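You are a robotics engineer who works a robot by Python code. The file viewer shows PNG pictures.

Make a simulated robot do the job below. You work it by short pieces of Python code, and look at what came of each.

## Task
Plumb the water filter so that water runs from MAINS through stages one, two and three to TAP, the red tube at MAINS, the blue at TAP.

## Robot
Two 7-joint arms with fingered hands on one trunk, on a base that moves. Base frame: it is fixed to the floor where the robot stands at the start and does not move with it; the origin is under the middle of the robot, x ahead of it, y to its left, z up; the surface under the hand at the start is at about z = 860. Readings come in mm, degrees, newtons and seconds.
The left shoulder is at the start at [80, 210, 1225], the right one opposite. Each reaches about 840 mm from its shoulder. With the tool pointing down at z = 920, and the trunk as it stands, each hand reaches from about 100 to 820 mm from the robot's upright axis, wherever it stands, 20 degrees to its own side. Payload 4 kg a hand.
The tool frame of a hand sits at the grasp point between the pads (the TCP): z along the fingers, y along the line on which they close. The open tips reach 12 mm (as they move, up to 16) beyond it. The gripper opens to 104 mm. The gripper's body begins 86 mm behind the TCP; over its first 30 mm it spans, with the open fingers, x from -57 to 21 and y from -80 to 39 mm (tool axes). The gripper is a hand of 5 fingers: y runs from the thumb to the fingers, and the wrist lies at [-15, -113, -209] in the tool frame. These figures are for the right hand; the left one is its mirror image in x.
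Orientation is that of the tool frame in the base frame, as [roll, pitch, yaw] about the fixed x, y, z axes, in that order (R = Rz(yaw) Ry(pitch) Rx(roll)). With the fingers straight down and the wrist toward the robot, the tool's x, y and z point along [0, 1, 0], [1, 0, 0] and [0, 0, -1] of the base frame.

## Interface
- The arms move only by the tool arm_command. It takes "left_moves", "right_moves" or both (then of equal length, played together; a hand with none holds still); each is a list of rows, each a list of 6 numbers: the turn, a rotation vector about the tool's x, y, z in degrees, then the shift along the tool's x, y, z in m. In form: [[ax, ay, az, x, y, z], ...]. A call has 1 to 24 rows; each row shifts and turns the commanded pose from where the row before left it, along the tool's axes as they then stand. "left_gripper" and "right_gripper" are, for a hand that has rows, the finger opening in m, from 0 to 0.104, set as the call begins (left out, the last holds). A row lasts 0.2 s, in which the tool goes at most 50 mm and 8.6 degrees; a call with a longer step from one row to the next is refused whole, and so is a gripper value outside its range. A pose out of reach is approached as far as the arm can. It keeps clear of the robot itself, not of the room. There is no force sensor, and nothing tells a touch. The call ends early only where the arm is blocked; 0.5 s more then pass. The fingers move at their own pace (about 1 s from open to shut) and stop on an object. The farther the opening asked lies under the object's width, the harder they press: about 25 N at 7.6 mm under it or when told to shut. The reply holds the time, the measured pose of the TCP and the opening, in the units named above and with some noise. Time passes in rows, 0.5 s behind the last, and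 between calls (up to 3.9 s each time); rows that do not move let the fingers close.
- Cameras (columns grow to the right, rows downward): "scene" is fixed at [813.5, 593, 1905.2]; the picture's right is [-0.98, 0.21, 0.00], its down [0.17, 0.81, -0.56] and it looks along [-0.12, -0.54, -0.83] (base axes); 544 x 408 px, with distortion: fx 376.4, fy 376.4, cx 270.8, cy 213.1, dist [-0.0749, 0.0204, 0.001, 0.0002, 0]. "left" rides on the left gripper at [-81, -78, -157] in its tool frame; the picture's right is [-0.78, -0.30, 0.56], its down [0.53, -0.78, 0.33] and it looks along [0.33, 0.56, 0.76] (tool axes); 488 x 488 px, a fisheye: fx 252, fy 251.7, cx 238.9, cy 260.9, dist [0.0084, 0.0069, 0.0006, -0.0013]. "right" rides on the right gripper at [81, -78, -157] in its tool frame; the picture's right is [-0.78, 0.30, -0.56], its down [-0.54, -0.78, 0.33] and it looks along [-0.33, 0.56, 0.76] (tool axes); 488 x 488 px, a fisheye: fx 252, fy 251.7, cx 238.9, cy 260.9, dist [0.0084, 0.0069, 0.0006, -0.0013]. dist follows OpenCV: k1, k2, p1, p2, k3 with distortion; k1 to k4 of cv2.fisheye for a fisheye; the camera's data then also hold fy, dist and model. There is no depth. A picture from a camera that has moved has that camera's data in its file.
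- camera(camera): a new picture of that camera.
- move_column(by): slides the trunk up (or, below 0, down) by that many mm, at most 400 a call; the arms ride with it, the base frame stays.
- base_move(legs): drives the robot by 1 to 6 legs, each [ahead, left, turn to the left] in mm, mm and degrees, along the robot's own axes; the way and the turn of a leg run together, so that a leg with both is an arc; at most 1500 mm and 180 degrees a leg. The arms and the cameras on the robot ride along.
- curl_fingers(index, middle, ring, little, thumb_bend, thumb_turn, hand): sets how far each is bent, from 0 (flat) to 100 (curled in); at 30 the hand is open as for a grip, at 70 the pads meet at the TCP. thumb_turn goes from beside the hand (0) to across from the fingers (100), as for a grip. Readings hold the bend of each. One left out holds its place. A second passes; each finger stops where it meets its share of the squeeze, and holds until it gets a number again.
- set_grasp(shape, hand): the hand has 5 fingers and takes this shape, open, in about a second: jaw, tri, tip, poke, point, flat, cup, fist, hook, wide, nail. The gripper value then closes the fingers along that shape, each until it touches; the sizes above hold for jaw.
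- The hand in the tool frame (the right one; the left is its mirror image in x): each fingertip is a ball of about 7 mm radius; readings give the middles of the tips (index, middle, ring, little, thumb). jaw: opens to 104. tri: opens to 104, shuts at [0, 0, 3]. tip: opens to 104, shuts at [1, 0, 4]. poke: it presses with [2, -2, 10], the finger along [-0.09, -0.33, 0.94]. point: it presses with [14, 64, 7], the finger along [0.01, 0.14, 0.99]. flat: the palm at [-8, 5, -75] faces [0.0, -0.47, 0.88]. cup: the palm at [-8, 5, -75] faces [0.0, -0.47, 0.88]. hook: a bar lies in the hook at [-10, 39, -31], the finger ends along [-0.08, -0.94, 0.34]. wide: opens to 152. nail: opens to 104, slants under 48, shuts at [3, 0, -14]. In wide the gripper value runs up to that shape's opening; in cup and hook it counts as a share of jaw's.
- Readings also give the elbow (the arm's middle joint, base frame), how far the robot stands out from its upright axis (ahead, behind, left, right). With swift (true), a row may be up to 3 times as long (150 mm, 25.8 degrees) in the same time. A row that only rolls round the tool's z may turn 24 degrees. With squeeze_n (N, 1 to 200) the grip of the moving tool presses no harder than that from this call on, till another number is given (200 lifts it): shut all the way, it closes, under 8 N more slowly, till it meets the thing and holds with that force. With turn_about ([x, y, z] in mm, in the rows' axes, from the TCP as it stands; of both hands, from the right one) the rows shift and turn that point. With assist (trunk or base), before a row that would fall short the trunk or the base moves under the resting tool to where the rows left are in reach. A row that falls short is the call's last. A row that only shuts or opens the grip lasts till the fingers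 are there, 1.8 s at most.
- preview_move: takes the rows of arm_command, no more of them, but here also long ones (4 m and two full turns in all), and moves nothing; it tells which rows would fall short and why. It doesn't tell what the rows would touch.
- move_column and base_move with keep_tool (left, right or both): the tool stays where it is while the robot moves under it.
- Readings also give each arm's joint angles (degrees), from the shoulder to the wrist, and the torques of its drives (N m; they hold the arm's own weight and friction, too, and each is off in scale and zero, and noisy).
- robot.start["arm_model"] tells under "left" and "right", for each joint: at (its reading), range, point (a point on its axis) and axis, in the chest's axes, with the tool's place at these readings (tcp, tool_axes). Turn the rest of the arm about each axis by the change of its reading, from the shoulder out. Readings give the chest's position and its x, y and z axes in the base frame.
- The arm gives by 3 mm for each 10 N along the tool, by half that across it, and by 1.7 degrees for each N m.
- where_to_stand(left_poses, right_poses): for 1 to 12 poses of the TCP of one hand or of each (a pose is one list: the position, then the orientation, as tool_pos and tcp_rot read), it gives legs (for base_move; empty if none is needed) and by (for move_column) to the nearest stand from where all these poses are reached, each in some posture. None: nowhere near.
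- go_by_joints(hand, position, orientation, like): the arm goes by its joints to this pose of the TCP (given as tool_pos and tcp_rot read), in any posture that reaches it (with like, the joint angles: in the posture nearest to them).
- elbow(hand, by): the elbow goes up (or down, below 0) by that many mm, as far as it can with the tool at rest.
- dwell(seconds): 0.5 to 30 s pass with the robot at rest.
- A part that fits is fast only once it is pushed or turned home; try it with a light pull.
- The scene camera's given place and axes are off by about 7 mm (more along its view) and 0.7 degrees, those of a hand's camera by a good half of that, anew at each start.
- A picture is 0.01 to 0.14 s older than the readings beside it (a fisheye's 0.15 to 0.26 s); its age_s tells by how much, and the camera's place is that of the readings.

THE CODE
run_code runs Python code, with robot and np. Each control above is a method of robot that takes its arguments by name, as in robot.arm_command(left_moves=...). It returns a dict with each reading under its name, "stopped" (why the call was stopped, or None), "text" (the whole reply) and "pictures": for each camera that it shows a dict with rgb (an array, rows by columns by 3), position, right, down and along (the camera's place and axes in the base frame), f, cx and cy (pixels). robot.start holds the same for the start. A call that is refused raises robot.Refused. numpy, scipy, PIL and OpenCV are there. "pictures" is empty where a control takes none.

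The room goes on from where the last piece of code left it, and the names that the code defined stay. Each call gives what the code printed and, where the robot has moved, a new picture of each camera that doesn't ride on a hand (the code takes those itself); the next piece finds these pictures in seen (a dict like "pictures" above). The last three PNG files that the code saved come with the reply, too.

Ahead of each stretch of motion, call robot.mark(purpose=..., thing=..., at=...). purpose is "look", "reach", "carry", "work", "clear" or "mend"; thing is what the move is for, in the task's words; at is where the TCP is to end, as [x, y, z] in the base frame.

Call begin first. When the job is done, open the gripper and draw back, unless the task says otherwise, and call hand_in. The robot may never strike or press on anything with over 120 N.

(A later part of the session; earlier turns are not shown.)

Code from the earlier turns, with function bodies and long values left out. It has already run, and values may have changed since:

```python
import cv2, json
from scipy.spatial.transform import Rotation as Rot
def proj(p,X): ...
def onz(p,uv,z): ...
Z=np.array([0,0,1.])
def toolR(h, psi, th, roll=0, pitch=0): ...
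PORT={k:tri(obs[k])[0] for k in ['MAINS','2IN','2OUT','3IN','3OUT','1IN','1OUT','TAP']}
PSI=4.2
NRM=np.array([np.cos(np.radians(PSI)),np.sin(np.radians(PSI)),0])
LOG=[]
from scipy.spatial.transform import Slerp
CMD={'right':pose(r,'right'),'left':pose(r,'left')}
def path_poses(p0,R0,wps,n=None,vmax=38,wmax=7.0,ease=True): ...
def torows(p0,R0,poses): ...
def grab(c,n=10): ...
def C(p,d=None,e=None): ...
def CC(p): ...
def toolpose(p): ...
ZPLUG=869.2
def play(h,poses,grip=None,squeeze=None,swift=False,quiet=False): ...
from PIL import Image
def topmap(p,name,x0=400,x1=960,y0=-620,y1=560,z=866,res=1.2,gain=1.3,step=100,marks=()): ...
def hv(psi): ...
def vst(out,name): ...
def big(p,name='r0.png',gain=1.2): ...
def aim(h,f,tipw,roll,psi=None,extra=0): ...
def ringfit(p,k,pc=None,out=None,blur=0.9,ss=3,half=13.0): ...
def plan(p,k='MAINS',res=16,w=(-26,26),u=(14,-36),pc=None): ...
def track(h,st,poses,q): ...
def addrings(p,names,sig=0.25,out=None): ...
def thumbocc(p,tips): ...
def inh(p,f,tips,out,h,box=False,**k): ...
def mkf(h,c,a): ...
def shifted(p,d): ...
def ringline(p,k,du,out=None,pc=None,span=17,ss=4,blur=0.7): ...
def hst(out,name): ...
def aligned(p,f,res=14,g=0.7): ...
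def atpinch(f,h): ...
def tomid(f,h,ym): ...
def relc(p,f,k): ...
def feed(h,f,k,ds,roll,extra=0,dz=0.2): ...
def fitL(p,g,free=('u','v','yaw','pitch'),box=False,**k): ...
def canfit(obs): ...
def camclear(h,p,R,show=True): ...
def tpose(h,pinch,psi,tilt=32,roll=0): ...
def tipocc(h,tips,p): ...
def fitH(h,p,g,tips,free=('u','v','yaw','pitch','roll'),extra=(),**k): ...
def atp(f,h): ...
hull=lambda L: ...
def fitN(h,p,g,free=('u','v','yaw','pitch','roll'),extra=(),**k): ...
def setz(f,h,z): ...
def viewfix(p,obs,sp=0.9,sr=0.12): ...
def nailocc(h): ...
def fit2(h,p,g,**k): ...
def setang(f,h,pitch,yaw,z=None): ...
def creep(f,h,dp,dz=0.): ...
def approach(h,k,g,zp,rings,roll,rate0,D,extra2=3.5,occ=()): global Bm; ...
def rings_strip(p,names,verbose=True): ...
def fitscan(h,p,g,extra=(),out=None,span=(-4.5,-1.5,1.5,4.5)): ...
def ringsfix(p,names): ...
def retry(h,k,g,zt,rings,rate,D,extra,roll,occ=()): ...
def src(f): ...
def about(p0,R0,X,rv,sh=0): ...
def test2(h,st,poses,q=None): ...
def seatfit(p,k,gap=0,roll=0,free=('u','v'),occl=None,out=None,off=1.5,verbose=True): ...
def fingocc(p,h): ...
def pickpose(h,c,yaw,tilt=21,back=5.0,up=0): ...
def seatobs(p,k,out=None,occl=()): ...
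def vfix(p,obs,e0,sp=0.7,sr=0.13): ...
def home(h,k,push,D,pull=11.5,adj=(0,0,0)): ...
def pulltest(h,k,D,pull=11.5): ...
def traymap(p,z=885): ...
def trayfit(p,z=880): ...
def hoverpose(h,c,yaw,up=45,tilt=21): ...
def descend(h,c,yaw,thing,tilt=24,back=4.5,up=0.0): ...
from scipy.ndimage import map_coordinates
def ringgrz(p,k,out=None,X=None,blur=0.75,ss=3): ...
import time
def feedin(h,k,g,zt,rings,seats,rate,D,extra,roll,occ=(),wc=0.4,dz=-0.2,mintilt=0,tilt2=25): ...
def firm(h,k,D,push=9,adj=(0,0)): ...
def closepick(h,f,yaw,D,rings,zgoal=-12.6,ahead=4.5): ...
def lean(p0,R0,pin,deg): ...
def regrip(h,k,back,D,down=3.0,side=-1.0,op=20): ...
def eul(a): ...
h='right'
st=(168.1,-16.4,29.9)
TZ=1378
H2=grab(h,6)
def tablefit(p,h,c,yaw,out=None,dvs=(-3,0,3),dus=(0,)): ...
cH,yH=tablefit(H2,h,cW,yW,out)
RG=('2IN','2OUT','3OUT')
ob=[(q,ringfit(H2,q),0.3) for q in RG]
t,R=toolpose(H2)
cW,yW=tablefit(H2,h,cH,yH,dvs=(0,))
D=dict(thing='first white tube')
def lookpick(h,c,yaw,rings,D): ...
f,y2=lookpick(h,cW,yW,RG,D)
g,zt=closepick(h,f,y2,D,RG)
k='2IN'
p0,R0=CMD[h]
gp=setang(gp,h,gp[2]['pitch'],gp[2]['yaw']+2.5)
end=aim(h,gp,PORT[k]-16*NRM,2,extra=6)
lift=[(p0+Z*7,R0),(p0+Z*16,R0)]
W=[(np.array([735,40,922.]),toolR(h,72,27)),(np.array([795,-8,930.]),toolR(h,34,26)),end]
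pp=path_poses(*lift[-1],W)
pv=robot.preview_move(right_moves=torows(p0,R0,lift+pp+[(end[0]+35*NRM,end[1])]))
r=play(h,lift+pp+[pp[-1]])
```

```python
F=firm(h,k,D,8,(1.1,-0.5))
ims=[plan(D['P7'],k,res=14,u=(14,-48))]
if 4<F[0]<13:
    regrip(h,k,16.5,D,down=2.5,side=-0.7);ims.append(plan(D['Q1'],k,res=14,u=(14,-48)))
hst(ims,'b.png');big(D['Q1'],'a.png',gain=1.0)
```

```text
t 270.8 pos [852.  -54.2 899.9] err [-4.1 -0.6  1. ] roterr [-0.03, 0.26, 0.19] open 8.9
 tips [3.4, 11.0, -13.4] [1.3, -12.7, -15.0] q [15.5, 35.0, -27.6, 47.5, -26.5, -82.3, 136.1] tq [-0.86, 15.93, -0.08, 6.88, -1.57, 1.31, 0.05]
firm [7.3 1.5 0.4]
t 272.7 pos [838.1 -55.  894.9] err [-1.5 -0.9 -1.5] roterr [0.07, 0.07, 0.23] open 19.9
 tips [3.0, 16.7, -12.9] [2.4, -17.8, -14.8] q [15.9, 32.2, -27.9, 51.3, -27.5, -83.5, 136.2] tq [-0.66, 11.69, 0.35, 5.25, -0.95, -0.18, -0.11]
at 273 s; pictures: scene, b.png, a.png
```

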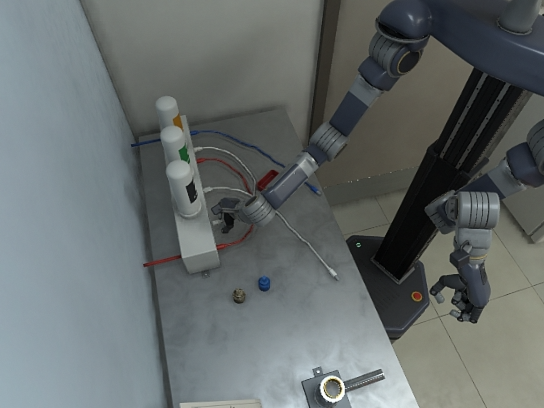

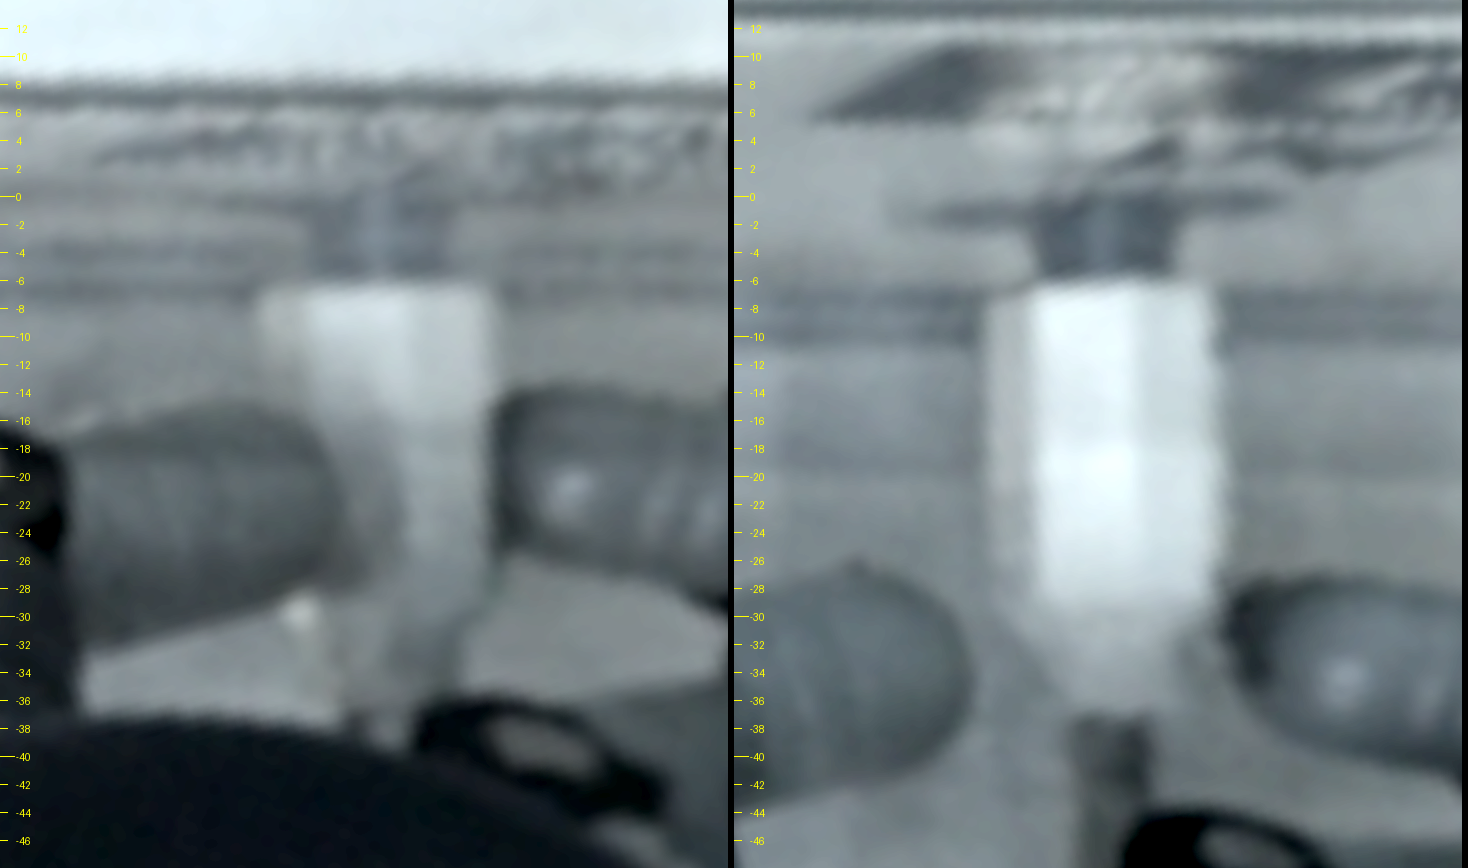

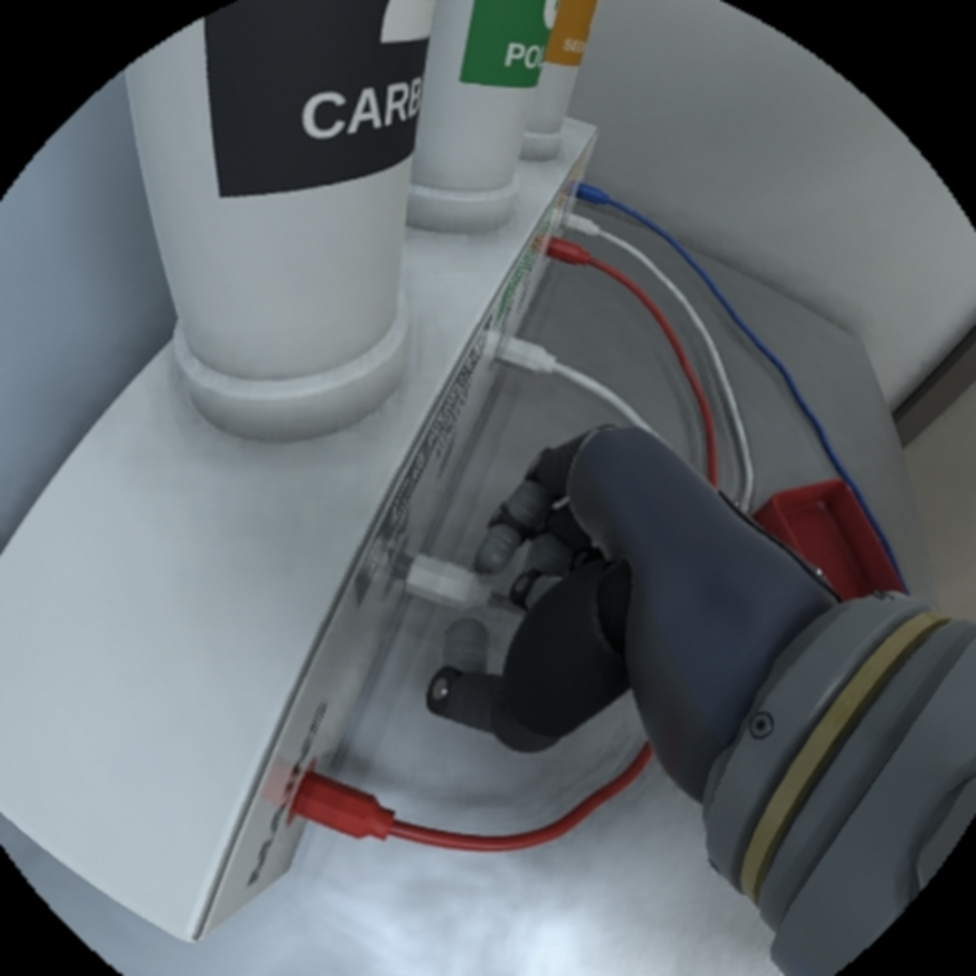

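```python
F=home(h,k,13.5,D,adj=(-0.7,0,0))
pulltest(h,k,D,pull=float(np.clip(F[0]*0.46+5,9,16)))
hst([plan(D[q],k,res=14,u=(14,-48)) for q in ('Q2','Q3')],'b.png')
S0=grab('scene',8);topmap(S0,'a.png')
```

```text
t 275.5 pos [846.1 -55.6 894.9] err [-6.3 -2.5 -1.5] roterr [-0.1, -0.04, -0.15] open 7.8
 tips [3.2, 9.4, -13.7] [0.8, -12.7, -15.8] q [15.2, 34.2, -27.5, 47.7, -27.1, -82.5, 137.0] tq [-0.76, 18.23, 0.23, 7.6, -2.08, 2.21, 0.14]
push [11.8  1.8  0.3]
t 276.6 pos [844.4 -55.2 896.8] err [ 2.4 -1.3  0.4] roterr [-0.09, -0.24, -0.05] open 7.0
 tips [3.0, 10.0, -12.9] [3.3, -11.6, -15.1] q [15.6, 32.9, -27.6, 50.0, -27.6, -83.1, 136.6] tq [-1.91, 11.0, -0.44, 5.75, -0.59, -0.3, -0.25]
pull [-2.9  2.3  1.4]
at 277 s; pictures: scene, b.png, a.png
```

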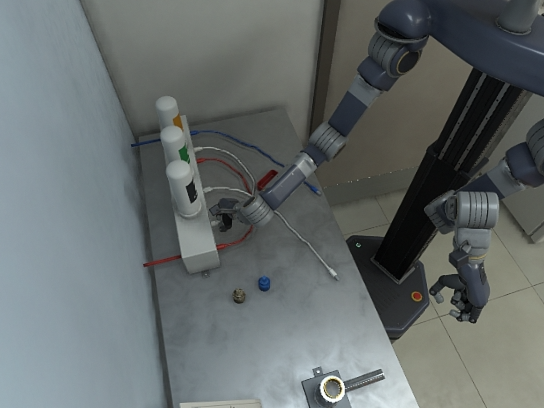

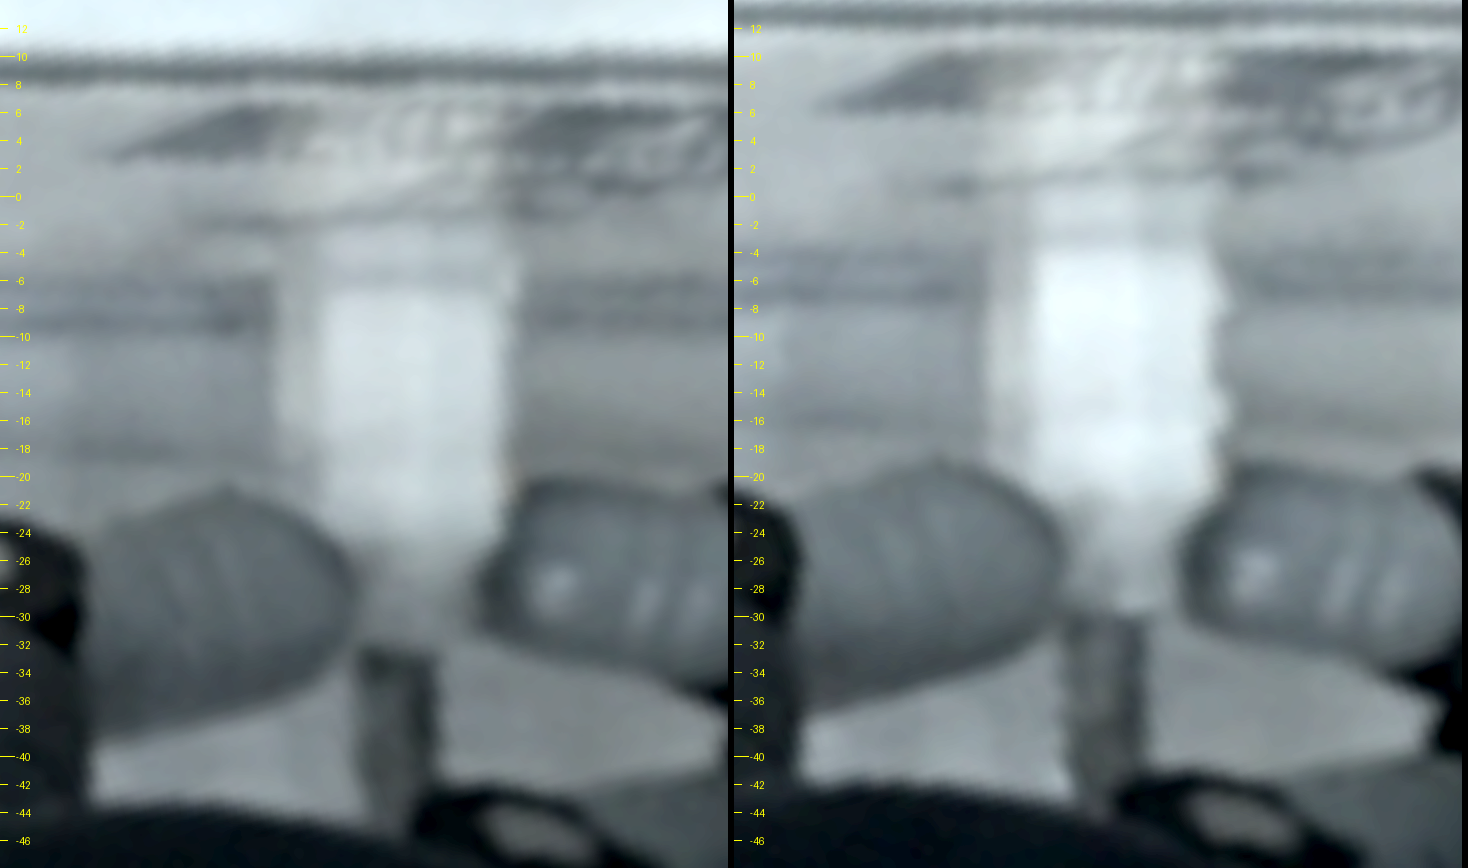

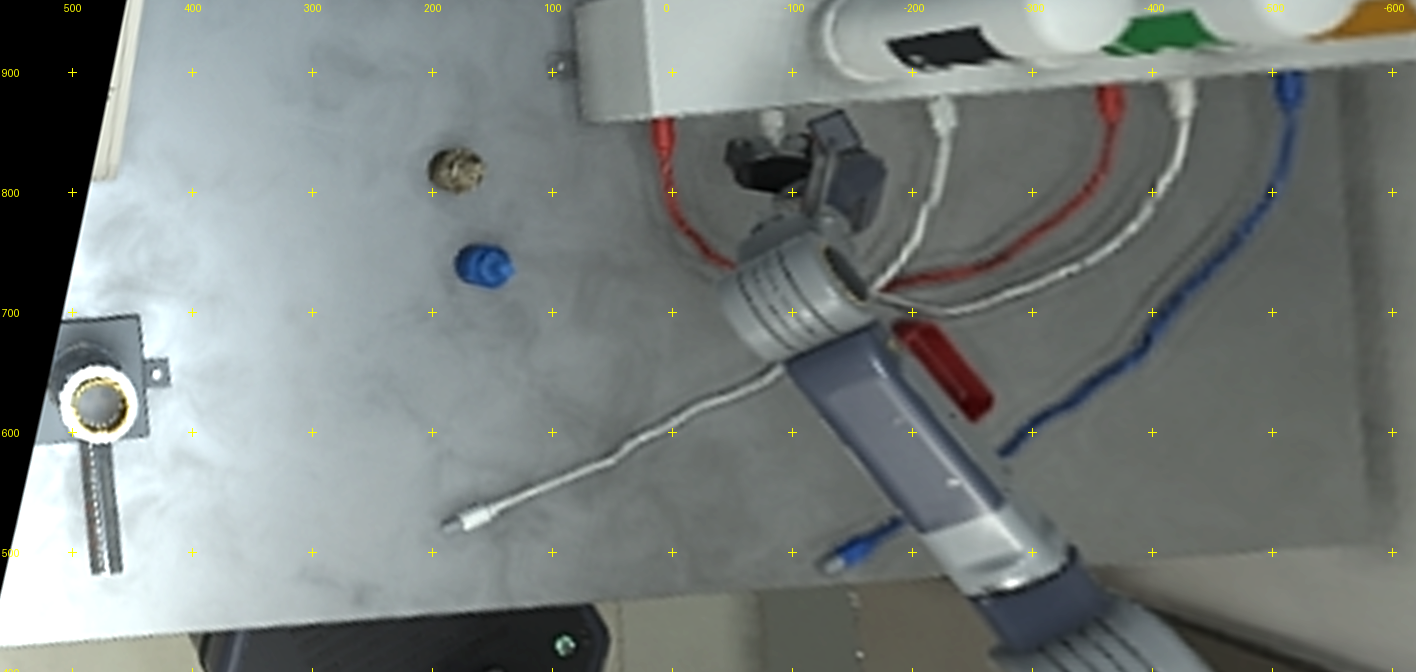

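```python
from scipy.optimize import minimize
from scipy.interpolate import splprep,splev
TRAY=np.array([(697,-200),(628,-113),(558,-185),(627,-268)],np.float32)
def rodsim(init,fixA,path,L=None,EI=2.4e5,mu=0.6,n=30,sub=1):
    tck,u=splprep(np.array(init,float).T,s=0,k=3);P=np.array(splev(np.linspace(0,1,400),tck)).T;s=np.r_[0,np.cumsum(np.linalg.norm(np.diff(P,axis=0),axis=1))]
    L=L or s[-1];X=np.array([np.interp(np.linspace(0,s[-1],n+1),s,P[:,j]) for j in range(3)]).T;l=L/n;N=np.where(X[:,2]<4,l,0.);res=[]
    ks=150.;kc=30.
    for (pb,db) in path:
        Xp=X.copy()
        for rep in range(2):
            def E(x):
                Y=np.vstack([fixA[0]+fixA[1]*l,fixA[0],x.reshape(-1,3),pb,pb+db*l]);G=np.zeros_like(Y)
                e=np.diff(Y,axis=0);ln=np.linalg.norm(e,axis=1);t=e/ln[:,None]
                en=ks/2*((ln-l)**2).sum();ge=ks*(ln-l)[:,None]*t
                w=np.ones(len(t)-1)*EI/l;w[0]*=2;w[-1]*=2;cs=(t[:-1]*t[1:]).sum(1);en+=(w*(1-cs)).sum()
                gt=np.zeros_like(t);gt[:-1]-=w[:,None]*t[1:];gt[1:]-=w[:,None]*t[:-1];ge+=(gt-t*(gt*t).sum(1)[:,None])/ln[:,None]
                G[1:]+=ge;G[:-1]-=ge;I=Y[2:-2];pen=np.maximum(3-I[:,2],0);d=I[:,:2]-Xp[1:-1,:2];dn=np.sqrt((d**2).sum(1)+0.25)
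                en+=l*I[:,2].sum()+kc/2*(pen**2).sum()+mu*(N[1:-1]*dn).sum();g=G[2:-2];g[:,2]+=l-kc*pen;g[:,:2]+=mu*(N[1:-1]/dn)[:,None]*d
                return en,g.ravel()
            x0=X[1:-1]+(np.linspace(0,1,n+1)[1:-1,None]**3)*(pb-X[-1])
            o=minimize(E,x0.ravel(),jac=True,method='L-BFGS-B',options=dict(maxiter=500,maxcor=20,ftol=1e-11));X=np.vstack([fixA[0],o.x.reshape(-1,3),pb]);N=0.4*N+0.6*kc*np.maximum(3-X[:,2],0)
        res.append(X.copy())
    return res
def tailpath(poses,f,sub=2):
    out=[];prev=None
    for p,R in poses:
        a=R@f[1][:,0];b=p+R@f[0]-19.5*a-Z*862
        if prev is not None:
            for u in np.arange(1,sub+1)/sub: d=prev[1]*(1-u)+a*u;out.append((prev[0]*(1-u)+b*u,d/np.linalg.norm(d)))
        else: out.append((b,a))
        prev=(b,a)
    return out
def traydist(X,zmax=33):
    Y=np.array([np.interp(np.linspace(0,len(X)-1,120),np.arange(len(X)),X[:,j]) for j in range(3)]).T
    d=[-cv2.pointPolygonTest(TRAY,(float(x),float(y)),True) for x,y,z in Y if z<zmax];return round(min(d)) if d else 999
def drawsim(res,size=(560,520)):
    im=np.full((size[1],size[0]*1,3),255,np.uint8);T=lambda X:np.c_[(230-X[:,1])*0.75,(930-X[:,0])*1.05*0.75/1.05].astype(np.int32)
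    cv2.polylines(im,[T(TRAY)],True,(255,0,0),2);cv2.circle(im,tuple(T(np.array([[745,165.]]))[0].tolist()),18,(0,0,255),2)
    for i,X in enumerate(res):
        if i%3==0 or i==len(res)-1:
            Q=T(X)
            for j in range(len(X)-1): cv2.line(im,tuple(Q[j].tolist()),tuple(Q[j+1].tolist()),(0,0,0) if X[j,2]<33 else (150,220,150),3 if i==len(res)-1 else 1)
    return im[:380]
h='right';k='2OUT';cW=np.array([528,168,ZPLUG]);yW=113
g0=setang(g,h,-24,1,-12);gp0=setang(g,h,-17,2,-12)
tg=pickpose(h,cW,yW,tilt=24);end=aim(h,gp0,PORT[k]-16*NRM,4,extra=6)
A3=(PORT['3IN']-31*NRM-Z*862,NRM)
init=[A3[0],(790,-188,38),(735,-158,18),(690,-112,8),(648,-72,3),(615,-5,3),(577,50,3),(556,100,3),(535.5,150,7)]
PATHS={'left':[(np.array([590,150,975.]),toolR(h,103,36)),(np.array([690,105,1045.]),toolR(h,72,42)),(np.array([790,20,1000.]),toolR(h,28,34)),(np.array([822,-75,935.]),toolR(h,6,26,3)),end],
 'direct':[(np.array([600,110,940.]),toolR(h,95,30)),(np.array([740,-20,950.]),toolR(h,45,28)),end]}
ims=[];t0=time.time()
for nm,W in PATHS.items():
    pp=[tg,(tg[0]+Z*16,tg[1])]+path_poses(tg[0]+Z*16,tg[1],W)+[(end[0]+NRM*15,end[1]),(end[0]+NRM*32,end[1])]
    res=rodsim(init,A3,tailpath(pp,g0,1));print(nm,len(pp),[traydist(X) for X in res],time.time()-t0);ims.append(drawsim(res))
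hst(ims,'a.png')
```

```text
left 25 [44, 44, 44, 44, 44, 44, 44, 45, 45, 46, 46, 46, 46, 46, 46, 46, 45, 45, 45, 45, 44, 43, 43, 41, 40] 2.2491812705993652
direct 23 [44, 44, 44, 44, 44, 44, 44, 45, 45, 45, 45, 45, 46, 46, 45, 35, 31, 28, 25, 24, 23, 22, 21] 4.095345497131348
at 277 s; pictures: a.png
```

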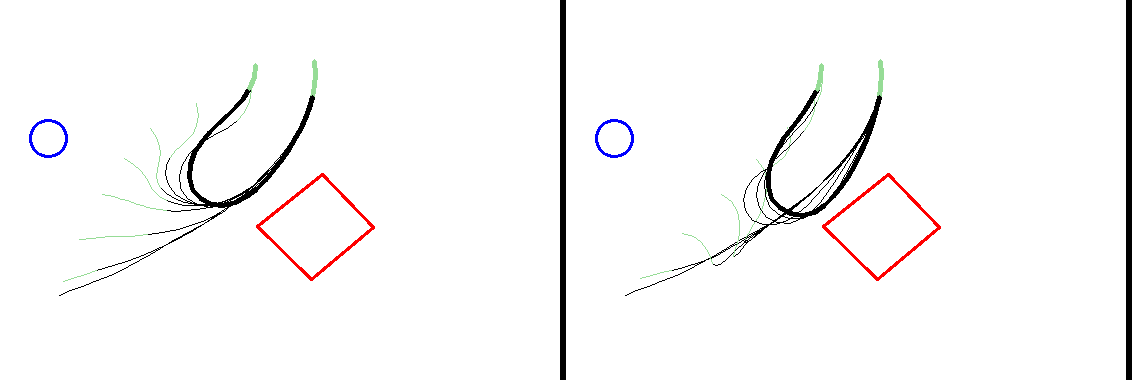

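```python
pp=[tg,(tg[0]+Z*16,tg[1])]+path_poses(tg[0]+Z*16,tg[1],PATHS['left'])+[(end[0]+NRM*15,end[1]),(end[0]+NRM*32,end[1])]
for mu,EI in ((0.3,2.4e5),(0.3,6e5),(0.6,6e5)): print(mu,EI,[traydist(X) for X in rodsim(init,A3,tailpath(pp,g0,2),mu=mu,EI=EI)][::4])
p0,R0=CMD[h];hov=hoverpose(h,cW,yW,tilt=25)
rel_=[(p0+NRM*2.5,R0),(p0+NRM*2.5,R0),(p0+NRM*1+Z*8,R0)]
up=(p0+np.array([-25,0,50]),Rot.from_rotvec(Z*np.radians(6)).as_matrix()@R0);over=(np.array([670,55,955.]),toolR(h,62,25))
pp=path_poses(*rel_[-1],[up,over,hov]);print(len(pp))
pv=robot.preview_move(right_moves=torows(p0,R0,rel_+pp[1::2]+[hov,tg]+PATHS['left']+[(end[0]+NRM*32,end[1])]));print(pv['text'][:300])
if 'every row' in pv['text']:
    robot.mark(purpose='reach',thing='second white tube: its left plug',at=hov[0].round().tolist())
    r=play(h,rel_+pp+[pp[-1]],grip=22);print(r['right_elbow'],r['chest position'])
    H2=grab(h,6);print(toolpose(H2)[0]-CMD[h][0])
    out=[];cH,yH=tablefit(H2,h,cW,yW,out,dus=(-3,3))
    big(H2,'a.png',gain=1);Image.fromarray(out[0]).save('b.png')
    S0=grab('scene',8);print(trayfit(S0))
```

```text
0.3 240000.0 [44, 45, 44, 44, 45, 46, 46, 45, 44, 41, 34, 29, 22]
0.3 600000.0 [43, 42, 41, 40, 40, 40, 40, 38, 30, 8, -14, -23, -26]
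0.6 600000.0 [43, 43, 42, 42, 42, 42, 41, 41, 40, 38, 31, 21, 12]
19
every row is in reach
right fingertips at the last pose, as now bent (base frame): [[858.0, -122.0, 909.0], [830.0, -112.0, 947.0], [811.0, -111.0, 947.0], [798.0, -111.0, 947.0], [856.0, -100.0, 912.0]]
t 282.3 pos [516.8 160.2 903.9] err [ 1.1 -1.3  0.9] roterr [-0.15, -0.16, -0.44] open 22.9
 tips [2.9, 18.3, -14.5] [2.9, -19.6, -15.0] q [9.5, -16.5, -29.5, 99.1, -5.6, -41.2, 33.8] tq [-0.65, 1.7, -1.07, 6.45, 0.03, 0.96, -0.15]
[253.1, -204.8, 1093.5] [172.0, -16.0, 1377.6]
[-1.8 -1.  -0.1]
 table fit [529.6 164.4 869.2] yaw 111.5 cost 20.4
(array([ 629.3, -181.7]), 104, 121, 51.1)
at 282 s; pictures: scene, a.png, b.png
```

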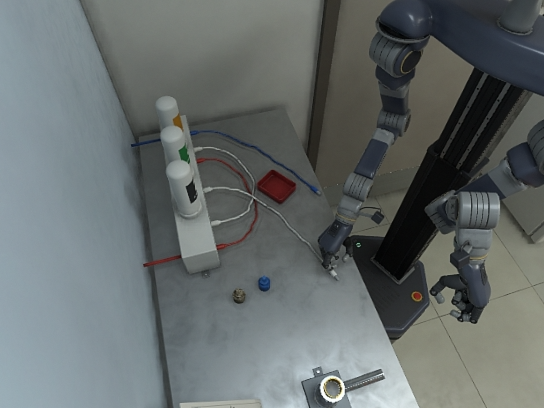

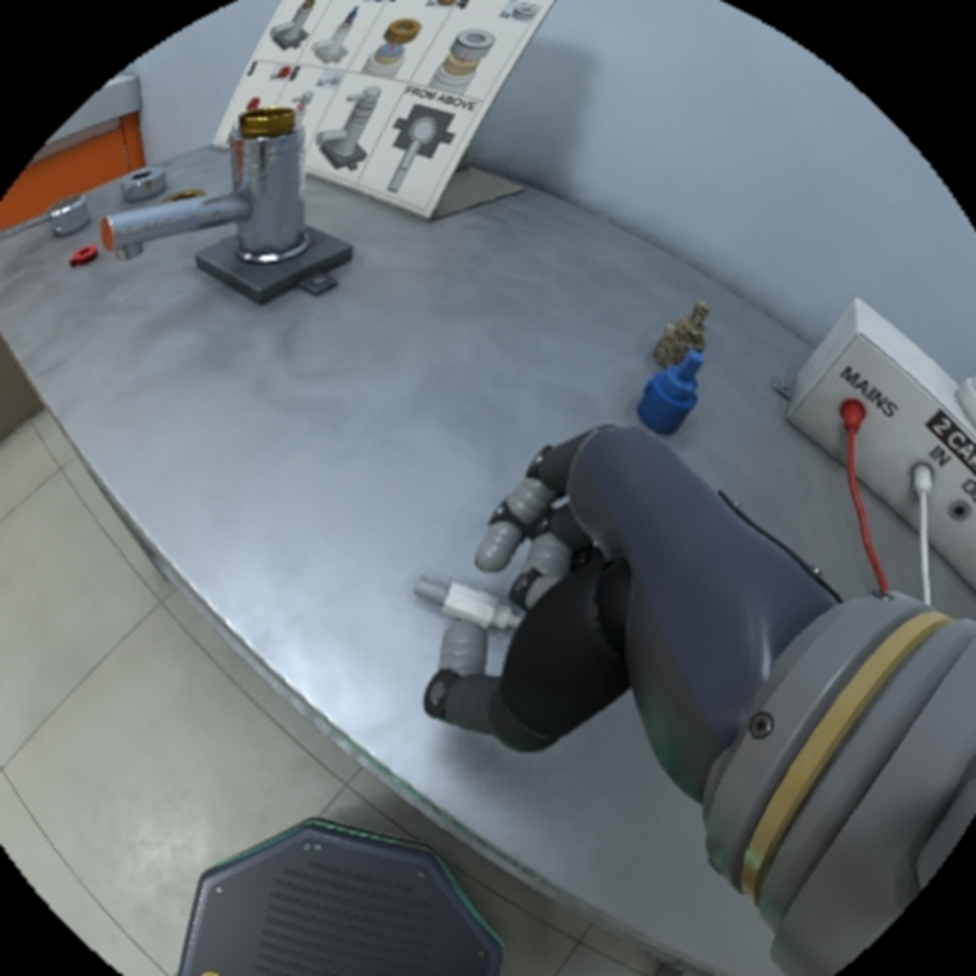

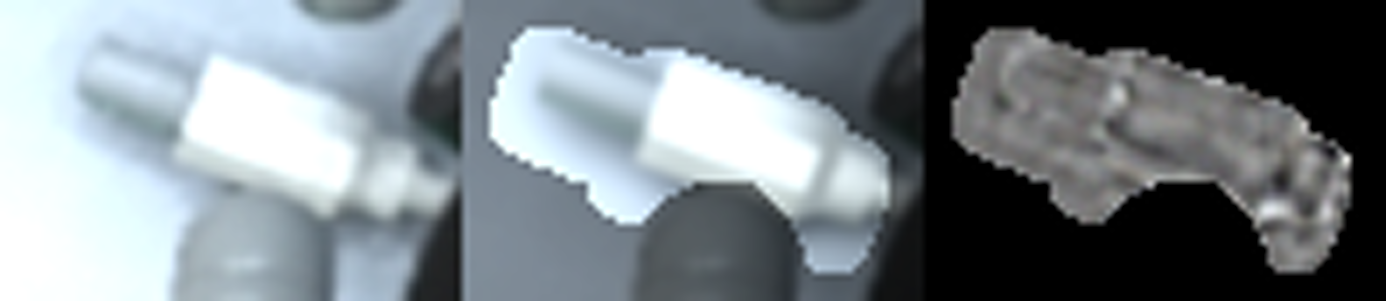

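```python
Qb=D['Q1'];pq=C(Qb);pcS=CC(S0)
def blue(p): I=p['rgb'].astype(float);return I[...,2]-0.5*(I[...,0]+I[...,1])
BS=blue(S0);BQ=blue(Qb);pts=[]
for u in range(202,312,5):
    col=BS[120:200,u];v=np.argmax(col);w=np.clip(col[max(v-3,0):v+4]-10,0,None);vv=120+max(v-3,0)+(w*np.arange(len(w))).sum()/w.sum()
    hs=np.arange(850,930,.5);X=np.array([onz(pcS,(u,vv),z) for z in hs]);uv=proj(pq,X);sc=map_coordinates(BQ,[uv[:,1],uv[:,0]],order=1);i=np.argmax(sc)
    pts.append(np.r_[X[i],sc[i]])
pts=np.array(pts);s=np.r_[0,np.cumsum(np.linalg.norm(np.diff(pts[:,:2],axis=0),axis=1))]+np.linalg.norm(pts[0,:2]-(PORT['TAP']-31*NRM)[:2])
for a,b in zip(s,pts): print(round(a),b.round(1))
```

```text
18 [ 851.4 -469.5  908.5   39.2]
37 [ 833.  -469.9  905.    38.2]
55 [ 814.5 -467.5  903.    35.8]
74 [ 796.4 -466.   897.    38.1]
94 [ 779.  -455.9  893.5   41.2]
113 [ 761.4 -448.7  888.5   39.6]
133 [ 744.4 -437.1  883.5   40.1]
154 [ 727.4 -425.2  879.    35.9]
175 [ 710.3 -413.6  874.5   38.2]
195 [ 693.1 -403.   872.    38.9]
215 [ 675.7 -393.6  870.5   36.8]
237 [ 659.3 -379.   869.    35.2]
264 [ 644.5 -356.6  867.5   36.4]
287 [ 629.  -339.4  866.    34.8]
313 [ 614.7 -317.   864.5   35.5]
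338 [ 600.1 -297.5  864.    36.2]
360 [ 585.2 -280.5  866.    32.6]
384 [ 570.9 -261.7  866.    28.9]
405 [ 555.9 -246.4  864.    25.1]
435 [ 544.6 -218.4  868.5   15.6]
456 [ 528.5 -206.3  856.5    6.4]
522 [ 532.9 -140.   919.     9.4]
at 282 s; pictures: none, as the robot has not moved
```

```python
def rodsim2(init,fixA,path,L=None,EI=1.8e6,mu=0.5,n=36,tray=(628,-189,-40),Ft=40,half=(52,43),H=30):
    tck,u=splprep(np.array(init,float).T,s=0,k=3);P=np.array(splev(np.linspace(0,1,400),tck)).T;s=np.r_[0,np.cumsum(np.linalg.norm(np.diff(P,axis=0),axis=1))]
    L=L or s[-1];X=np.array([np.interp(np.linspace(0,s[-1],n+1),s,P[:,j]) for j in range(3)]).T;l=L/n;N=np.where(X[:,2]<4,l,0.);res=[];T=np.array(tray[:2],float);Ts=[]
    ca,sa=np.cos(np.radians(tray[2])),np.sin(np.radians(tray[2]));RT=np.array([[ca,-sa],[sa,ca]]);hf=np.array(half,float);NT_=np.zeros(n+1);ks=1500.;kc=60.
    def sdf(I,T):
        q=(I[:,:2]-T)@RT;a=np.c_[np.abs(q)-hf+4,I[:,2]-H+4];m=np.maximum(a,0);mn=np.linalg.norm(m,axis=1);ins=mn<1e-9
        g=m/np.maximum(mn,1e-9)[:,None];j=np.argmax(a,axis=1);g[ins]=np.eye(3)[j[ins]];d=np.where(ins,a.max(1),mn)-4-3
        return d,np.c_[(g[:,:2]*np.sign(q))@RT.T,g[:,2]]
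    for (pb,db) in path:
        Xp=X.copy();Tp=T.copy()
        for rep in range(2):
            def E(x):
                Tt=x[-2:];Y=np.vstack([fixA[0]+fixA[1]*l,fixA[0],x[:-2].reshape(-1,3),pb,pb+db*l]);G=np.zeros_like(Y)
                e=np.diff(Y,axis=0);ln=np.linalg.norm(e,axis=1);t=e/ln[:,None]
                en=ks/2*((ln-l)**2).sum();ge=ks*(ln-l)[:,None]*t
                w=np.ones(len(t)-1)*EI/l;cs=(t[:-1]*t[1:]).sum(1);en+=(w*(1-cs)).sum()
                gt=np.zeros_like(t);gt[:-1]-=w[:,None]*t[1:];gt[1:]-=w[:,None]*t[:-1];ge+=(gt-t*(gt*t).sum(1)[:,None])/ln[:,None]
                G[1:]+=ge;G[:-1]-=ge;I=Y[2:-2];pen=np.maximum(3-I[:,2],0);d=I[:,:2]-Xp[1:-1,:2];dn=np.sqrt((d**2).sum(1)+0.25)
                en+=l*I[:,2].sum()+kc/2*(pen**2).sum()+mu*(N[1:-1]*dn).sum();g=G[2:-2];g[:,2]+=l-kc*pen;g[:,:2]+=mu*(N[1:-1]/dn)[:,None]*d
                sd,gd=sdf(I,Tt);pe=np.maximum(-sd,0);en+=kc/2*(pe**2).sum();fc=kc*pe[:,None]*gd;g-=fc;gT=fc[:,:2].sum(0)
                dT=Tt-Tp;dTn=np.sqrt(dT@dT+0.01);Ff=Ft+mu*Nz;en+=Ff*dTn;gT=gT+Ff*dT/dTn
                dr=I-Xp[1:-1]-np.r_[dT,0];drn=np.sqrt((dr**2).sum(1)+0.25);en+=mu*(NT_[1:-1]*drn).sum();ff=mu*(NT_[1:-1]/drn)[:,None]*dr;g+=ff;gT=gT-ff[:,:2].sum(0)
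                return en,np.r_[g.ravel(),gT]
            sd,gd=sdf(X,T);Nz=(kc*np.maximum(-sd,0)*gd[:,2]).sum()
            x0=X[1:-1]+(np.linspace(0,1,n+1)[1:-1,None]**3)*(pb-X[-1])
            o=minimize(E,np.r_[x0.ravel(),T],jac=True,method='L-BFGS-B',options=dict(maxiter=900,maxcor=25,ftol=1e-12));X=np.vstack([fixA[0],o.x[:-2].reshape(-1,3),pb]);T=o.x[-2:]
            N=0.4*N+0.6*kc*np.maximum(3-X[:,2],0);NT_=0.4*NT_+0.6*kc*np.maximum(-sdf(X,T)[0],0)
        res.append(X.copy());Ts.append(T-tray[:2])
    return res,np.array(Ts)
a_=np.radians(-41);TRAY=(np.array([628,-189])+np.array([[52,43],[-52,43],[-52,-43],[52,-43]])@np.array([[np.cos(a_),np.sin(a_)],[-np.sin(a_),np.cos(a_)]])).astype(np.float32);print(TRAY)
tg=pickpose(h,cH,yH,tilt=24)
PATHS['high']=[(np.array([575,130,1000.]),toolR(h,103,40)),(np.array([680,30,1150.]),toolR(h,68,52)),(np.array([780,-90,1170.]),toolR(h,22,50)),(np.array([818,-112,1030.]),toolR(h,4,34,3)),end]
PATHS['mid']=[(np.array([590,125,985.]),toolR(h,100,38)),(np.array([700,10,1085.]),toolR(h,60,46)),(np.array([795,-100,1070.]),toolR(h,15,40)),end]
ims=[];t0=time.time()
for nm in ('left','mid','high'):
    pp=[tg,(tg[0]+Z*16,tg[1])]+path_poses(tg[0]+Z*16,tg[1],PATHS[nm])+[(end[0]+NRM*15,end[1]),(end[0]+NRM*32,end[1])]
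    res,Ts=rodsim2(init,A3,tailpath(pp,g0,2),tray=(628,-189,-41));print(nm,len(pp),Ts[::6].round().tolist(),Ts[-1].round(),'low',[round(X[4:-4,2].min()) for X in res[::4]],round(time.time()-t0));ims.append(drawsim(res[::2]+res[-1:])[:, 20:460])
hst(ims,'a.png')
```

```text
[[ 695.5 -190.7]
 [ 617.  -122.4]
 [ 560.5 -187.3]
 [ 639.  -255.6]]
left 25 [[0.0, 0.0], [0.0, 0.0], [0.0, 0.0], [0.0, 0.0], [0.0, 0.0], [0.0, 0.0], [-0.0, -0.0], [-9.0, -24.0], [-12.0, -33.0]] [-12. -33.] low [2, 2, 2, 2, 3, 2, 2, 2, 2, 1, 2, 2, 2] 21
mid 27 [[0.0, 0.0], [0.0, 0.0], [0.0, 0.0], [0.0, 0.0], [0.0, 0.0], [-1.0, -1.0], [-1.0, -2.0], [-1.0, -2.0], [-10.0, -29.0]] [-12. -33.] low [2, 2, 2, 2, 2, 2, 2, 2, 2, 2, 1, 1, 2, 2] 42
high 30 [[0.0, 0.0], [0.0, 0.0], [0.0, 0.0], [0.0, 0.0], [0.0, 0.0], [0.0, 0.0], [0.0, 0.0], [-0.0, -0.0], [-0.0, -0.0], [-11.0, -30.0]] [-12. -33.] low [2, 2, 2, 2, 10, 25, 28, 28, 29, 30, 18, 2, 1, 2, 2] 66
at 282 s; pictures: a.png
```

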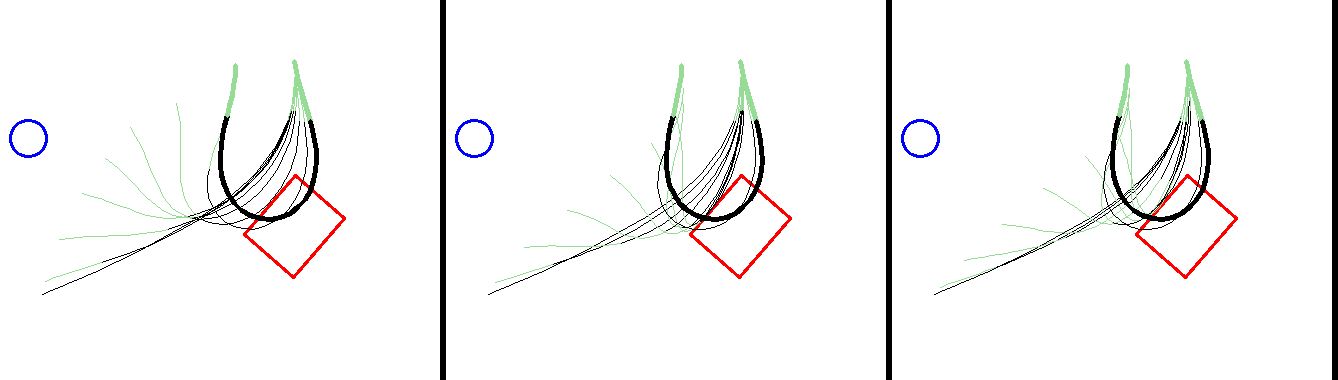

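```python
PATHS['h2']=[(np.array([575,125,1005.]),toolR(h,103,40)),(np.array([670,-10,1160.]),toolR(h,72,50)),(np.array([770,-190,1190.]),toolR(h,35,48)),(np.array([805,-200,1070.]),toolR(h,22,34)),(np.array([818,-140,955.]),toolR(h,12,26,3)),end]
PATHS['h3']=[(np.array([575,125,1005.]),toolR(h,103,40)),(np.array([670,-10,1160.]),toolR(h,72,50)),(np.array([765,-150,1190.]),toolR(h,40,46)),(np.array([800,-155,1070.]),toolR(h,32,32)),(np.array([815,-125,955.]),toolR(h,18,25,3)),end]
PATHS['h4']=[(np.array([575,125,1005.]),toolR(h,103,40)),(np.array([670,-20,1160.]),toolR(h,72,50)),(np.array([765,-230,1190.]),toolR(h,35,48)),(np.array([800,-245,1080.]),toolR(h,18,34)),(np.array([818,-170,965.]),toolR(h,8,26,3)),end]
ims=[];t0=time.time()
for nm in ('h2','h3','h4'):
    pp=[tg,(tg[0]+Z*16,tg[1])]+path_poses(tg[0]+Z*16,tg[1],PATHS[nm])+[(end[0]+NRM*15,end[1]),(end[0]+NRM*32,end[1])]
    res,Ts=rodsim2(init,A3,tailpath(pp,g0,2),tray=(628,-189,-41));print(nm,len(pp),Ts[::6].round().tolist(),Ts[-1].round(),'low',[round(X[4:-4,2].min()) for X in res[::4]],round(time.time()-t0));ims.append(drawsim(res[::2]+res[-1:])[:, 20:460])
hst(ims,'a.png')
```

```text
h2 30 [[0.0, 0.0], [0.0, 0.0], [0.0, 0.0], [0.0, 0.0], [0.0, 0.0], [0.0, 0.0], [0.0, 0.0], [-0.0, 0.0], [-14.0, 21.0], [-14.0, 22.0]] [-13.  22.] low [2, 2, 2, 2, 9, 23, 29, 31, 35, 35, 7, 2, 2, 23, 26] 24
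h3 29 [[0.0, 0.0], [0.0, 0.0], [0.0, 0.0], [0.0, 0.0], [0.0, 0.0], [0.0, 0.0], [0.0, 0.0], [-9.0, 7.0], [-9.0, 7.0], [-9.0, 7.0]] [-9.  7.] low [2, 2, 2, 2, 9, 23, 29, 33, 37, 25, 3, 2, 23, 29, 31] 48
h4 32 [[0.0, 0.0], [0.0, 0.0], [0.0, 0.0], [0.0, 0.0], [0.0, 0.0], [0.0, 0.0], [0.0, 0.0], [0.0, 0.0], [0.0, 0.0], [7.0, 31.0], [18.0, 41.0]] [27. 52.] low [2, 2, 2, 2, 7, 21, 28, 30, 33, 37, 27, 2, 1, 1, 5, 11] 78
at 282 s; pictures: a.png
```

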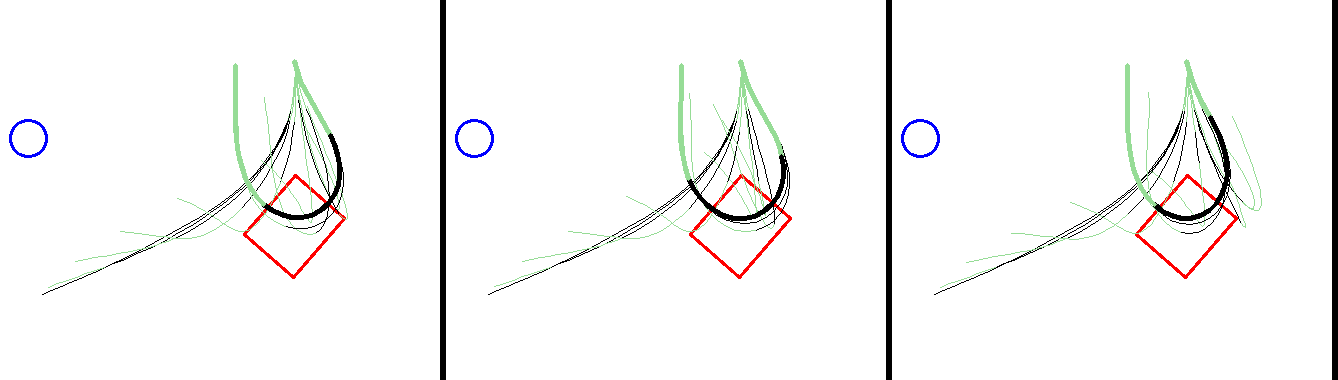

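```python
def rodsim3(init,fixA,path,L=None,EI=1.8e6,GJ=0.7,mu=0.5,n=28,tray=(628,-189,-41),Ft=40,half=(52,43),H=30,psiA=None,state=None,floor=None):
    if state is None:
        tck,u=splprep(np.array(init,float).T,s=0,k=3);P=np.array(splev(np.linspace(0,1,400),tck)).T;s=np.r_[0,np.cumsum(np.linalg.norm(np.diff(P,axis=0),axis=1))]
        L=L or s[-1];X=np.array([np.interp(np.linspace(0,s[-1],n+1),s,P[:,j]) for j in range(3)]).T;l=L/n;N=np.where(X[:,2]<4,l,0.);T=np.array([tray[0],tray[1],np.radians(tray[2])*40.])
    else: X,l,N,T=state;L=l*n
    T0=np.array([tray[0],tray[1],np.radians(tray[2])*40.]);res=[];Ts=[];hf=np.array(half,float);ks=1200.;kc=25.;m=4
    Wm=np.zeros((n*m,n+1))
    for i in range(n):
        for j in range(m): Wm[i*m+j,i]=1-j/m;Wm[i*m+j,i+1]=j/m
    psiA=np.radians(PSI+180);NT_=np.zeros(n*m)
    def sdf(I,T):
        ca,sa=np.cos(T[2]/40),np.sin(T[2]/40);RT=np.array([[ca,-sa],[sa,ca]]);q=(I[:,:2]-T[:2])@RT;a=np.abs(q)-hf+8;mm=np.maximum(a,0);mn=np.hypot(*mm.T);ins=mn<1e-9
        g=mm/np.maximum(mn,1e-9)[:,None];g[ins]=np.eye(2)[np.argmax(a,axis=1)[ins]];d2=np.where(ins,a.max(1),mn)-8+1.5;g=(g*np.sign(q))@RT.T
        dz=np.maximum(I[:,2]-H+1.5,0);r=np.sqrt(d2**2+dz**2+1e-9);return r-4.7,np.c_[g*(d2/r)[:,None],dz/r]
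    for (pb,db) in path:
        Xp=X.copy();Tp=T.copy();Cp=Wm@Xp;psiB=np.arctan2(db[1],db[0])
        for rep in range(2):
            def E(x):
                Tt=x[-3:];Y=np.vstack([fixA[0]+fixA[1]*l,fixA[0],x[:-3].reshape(-1,3),pb,pb+db*l]);G=np.zeros_like(Y)
                e=np.diff(Y,axis=0);ln=np.sqrt((e*e).sum(1));t=e/ln[:,None];a,b=t[:-1],t[1:]
                en=ks/2*((ln-l)**2).sum();ge=ks*(ln-l)[:,None]*t;cs=(a*b).sum(1);en+=EI/l*(1-cs).sum()
                gt=np.zeros_like(t);gt[:-1]-=EI/l*b;gt[1:]-=EI/l*a
                if GJ:
                    Nn=a[:,0]*b[:,1]-a[:,1]*b[:,0];Dn=1+a[:,2]+b[:,2]+cs;th=2*np.arctan2(Nn,Dn).sum()-psgn*0-(psiB-psiA);kt=GJ*EI/L;en+=kt/2*th*th;c_=2*kt*th/(Nn**2+Dn**2)
                    gt[:-1]+=c_[:,None]*(Dn[:,None]*np.c_[b[:,1],-b[:,0],0*Nn]-Nn[:,None]*(b+Z));gt[1:]+=c_[:,None]*(Dn[:,None]*np.c_[-a[:,1],a[:,0],0*Nn]-Nn[:,None]*(a+Z))
                ge+=(gt-t*(gt*t).sum(1)[:,None])/ln[:,None]
                G[1:]+=ge;G[:-1]-=ge;I=Y[1:-1];g=G[1:-1];pen=np.maximum(3-I[:,2],0);d=I[:,:2]-Xp[:,:2];dn=np.sqrt((d**2).sum(1)+0.25)
                en+=l*I[:,2].sum()+30*(pen**2).sum()+mu*(N*dn).sum();g[:,2]+=l-60*pen;g[:,:2]+=mu*(N/dn)[:,None]*d
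                Cc=Wm@I;sd,gd=sdf(Cc,Tt);pe=np.maximum(-sd,0);en+=kc/2*(pe**2).sum();fc=kc*pe[:,None]*gd
                dT=Tt-Tp;dr=Cc-Cp-np.r_[dT[:2],0];drn=np.sqrt((dr**2).sum(1)+0.25);en+=mu*(NT_*drn).sum();ff=mu*(NT_/drn)[:,None]*dr
                g+=Wm.T@(ff-fc);rr=Cc[:,:2]-Tt[:2];gT=np.r_[(fc-ff)[:,:2].sum(0),(rr[:,0]*fc[:,1]-rr[:,1]*fc[:,0]).sum()/40]
                dTn=np.sqrt(dT@dT+0.01);Ff=Ft+mu*Nz;en+=Ff*dTn;gT=gT+Ff*dT/dTn
                return en,np.r_[g[1:-1].ravel(),gT]
            psgn=0;sd,gd=sdf(Wm@X,T);Nz=(kc*np.maximum(-sd,0)*gd[:,2]).sum()
            x0=X[1:-1]+(np.linspace(0,1,n+1)[1:-1,None]**6)*(pb-X[-1])
            o=minimize(E,np.r_[x0.ravel(),T],jac=True,method='L-BFGS-B',options=dict(maxiter=500,maxcor=25,ftol=1e-11));X=np.vstack([fixA[0],o.x[:-3].reshape(-1,3),pb]);T=o.x[-3:]
            N=0.4*N+0.6*60*np.maximum(3-X[:,2],0);NT_=0.4*NT_+0.6*kc*np.maximum(-sdf(Wm@X,T)[0],0)
        res.append(X.copy());Ts.append((T-T0)*[1,1,57.3/40])
    return res,np.array(Ts)
def mkpath(yt,hd):
    return [(np.array([575,125,1005.]),toolR(h,103,40)),(np.array([670,0,1160.]),toolR(h,70,50)),(np.array([765,yt+5,1190.]),toolR(h,hd+10,46)),(np.array([800,yt,1070.]),toolR(h,hd,32)),(np.array([816,-112+0.3*(yt+112),955.]),toolR(h,3+0.45*hd,25,3)),end]
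def runp(W,**kw):
    pp=[tg,(tg[0]+Z*16,tg[1])]+path_poses(tg[0]+Z*16,tg[1],W)+[(end[0]+NRM*15,end[1]),(end[0]+NRM*32,end[1])]
    tp=tailpath(pp[:15],g0,1)+tailpath(pp[14:],g0,3)[1:]
    res,Ts=rodsim3(init,A3,tp,**kw);return res,Ts
ims=[];t0=time.time()
for yt,hd in ((-112,10),(-150,12),(-150,30)):
    res,Ts=runp(mkpath(yt,hd));print(yt,hd,Ts[-1].round(),'apex h',res[-1][14,2].round(),round(time.time()-t0));ims.append(drawsim(res[::2]+res[-1:])[:, 20:460])
hst(ims,'a.png')
PL=grab('left',2);big(PL,'b.png')
```

```text
-112 10 [-14. -33.  -1.] apex h 2.0 20
-150 12 [ 13.  -7. -14.] apex h 2.0 38
-150 30 [ 15.   7. -25.] apex h 2.0 58
at 282 s; pictures: a.png, b.png
```

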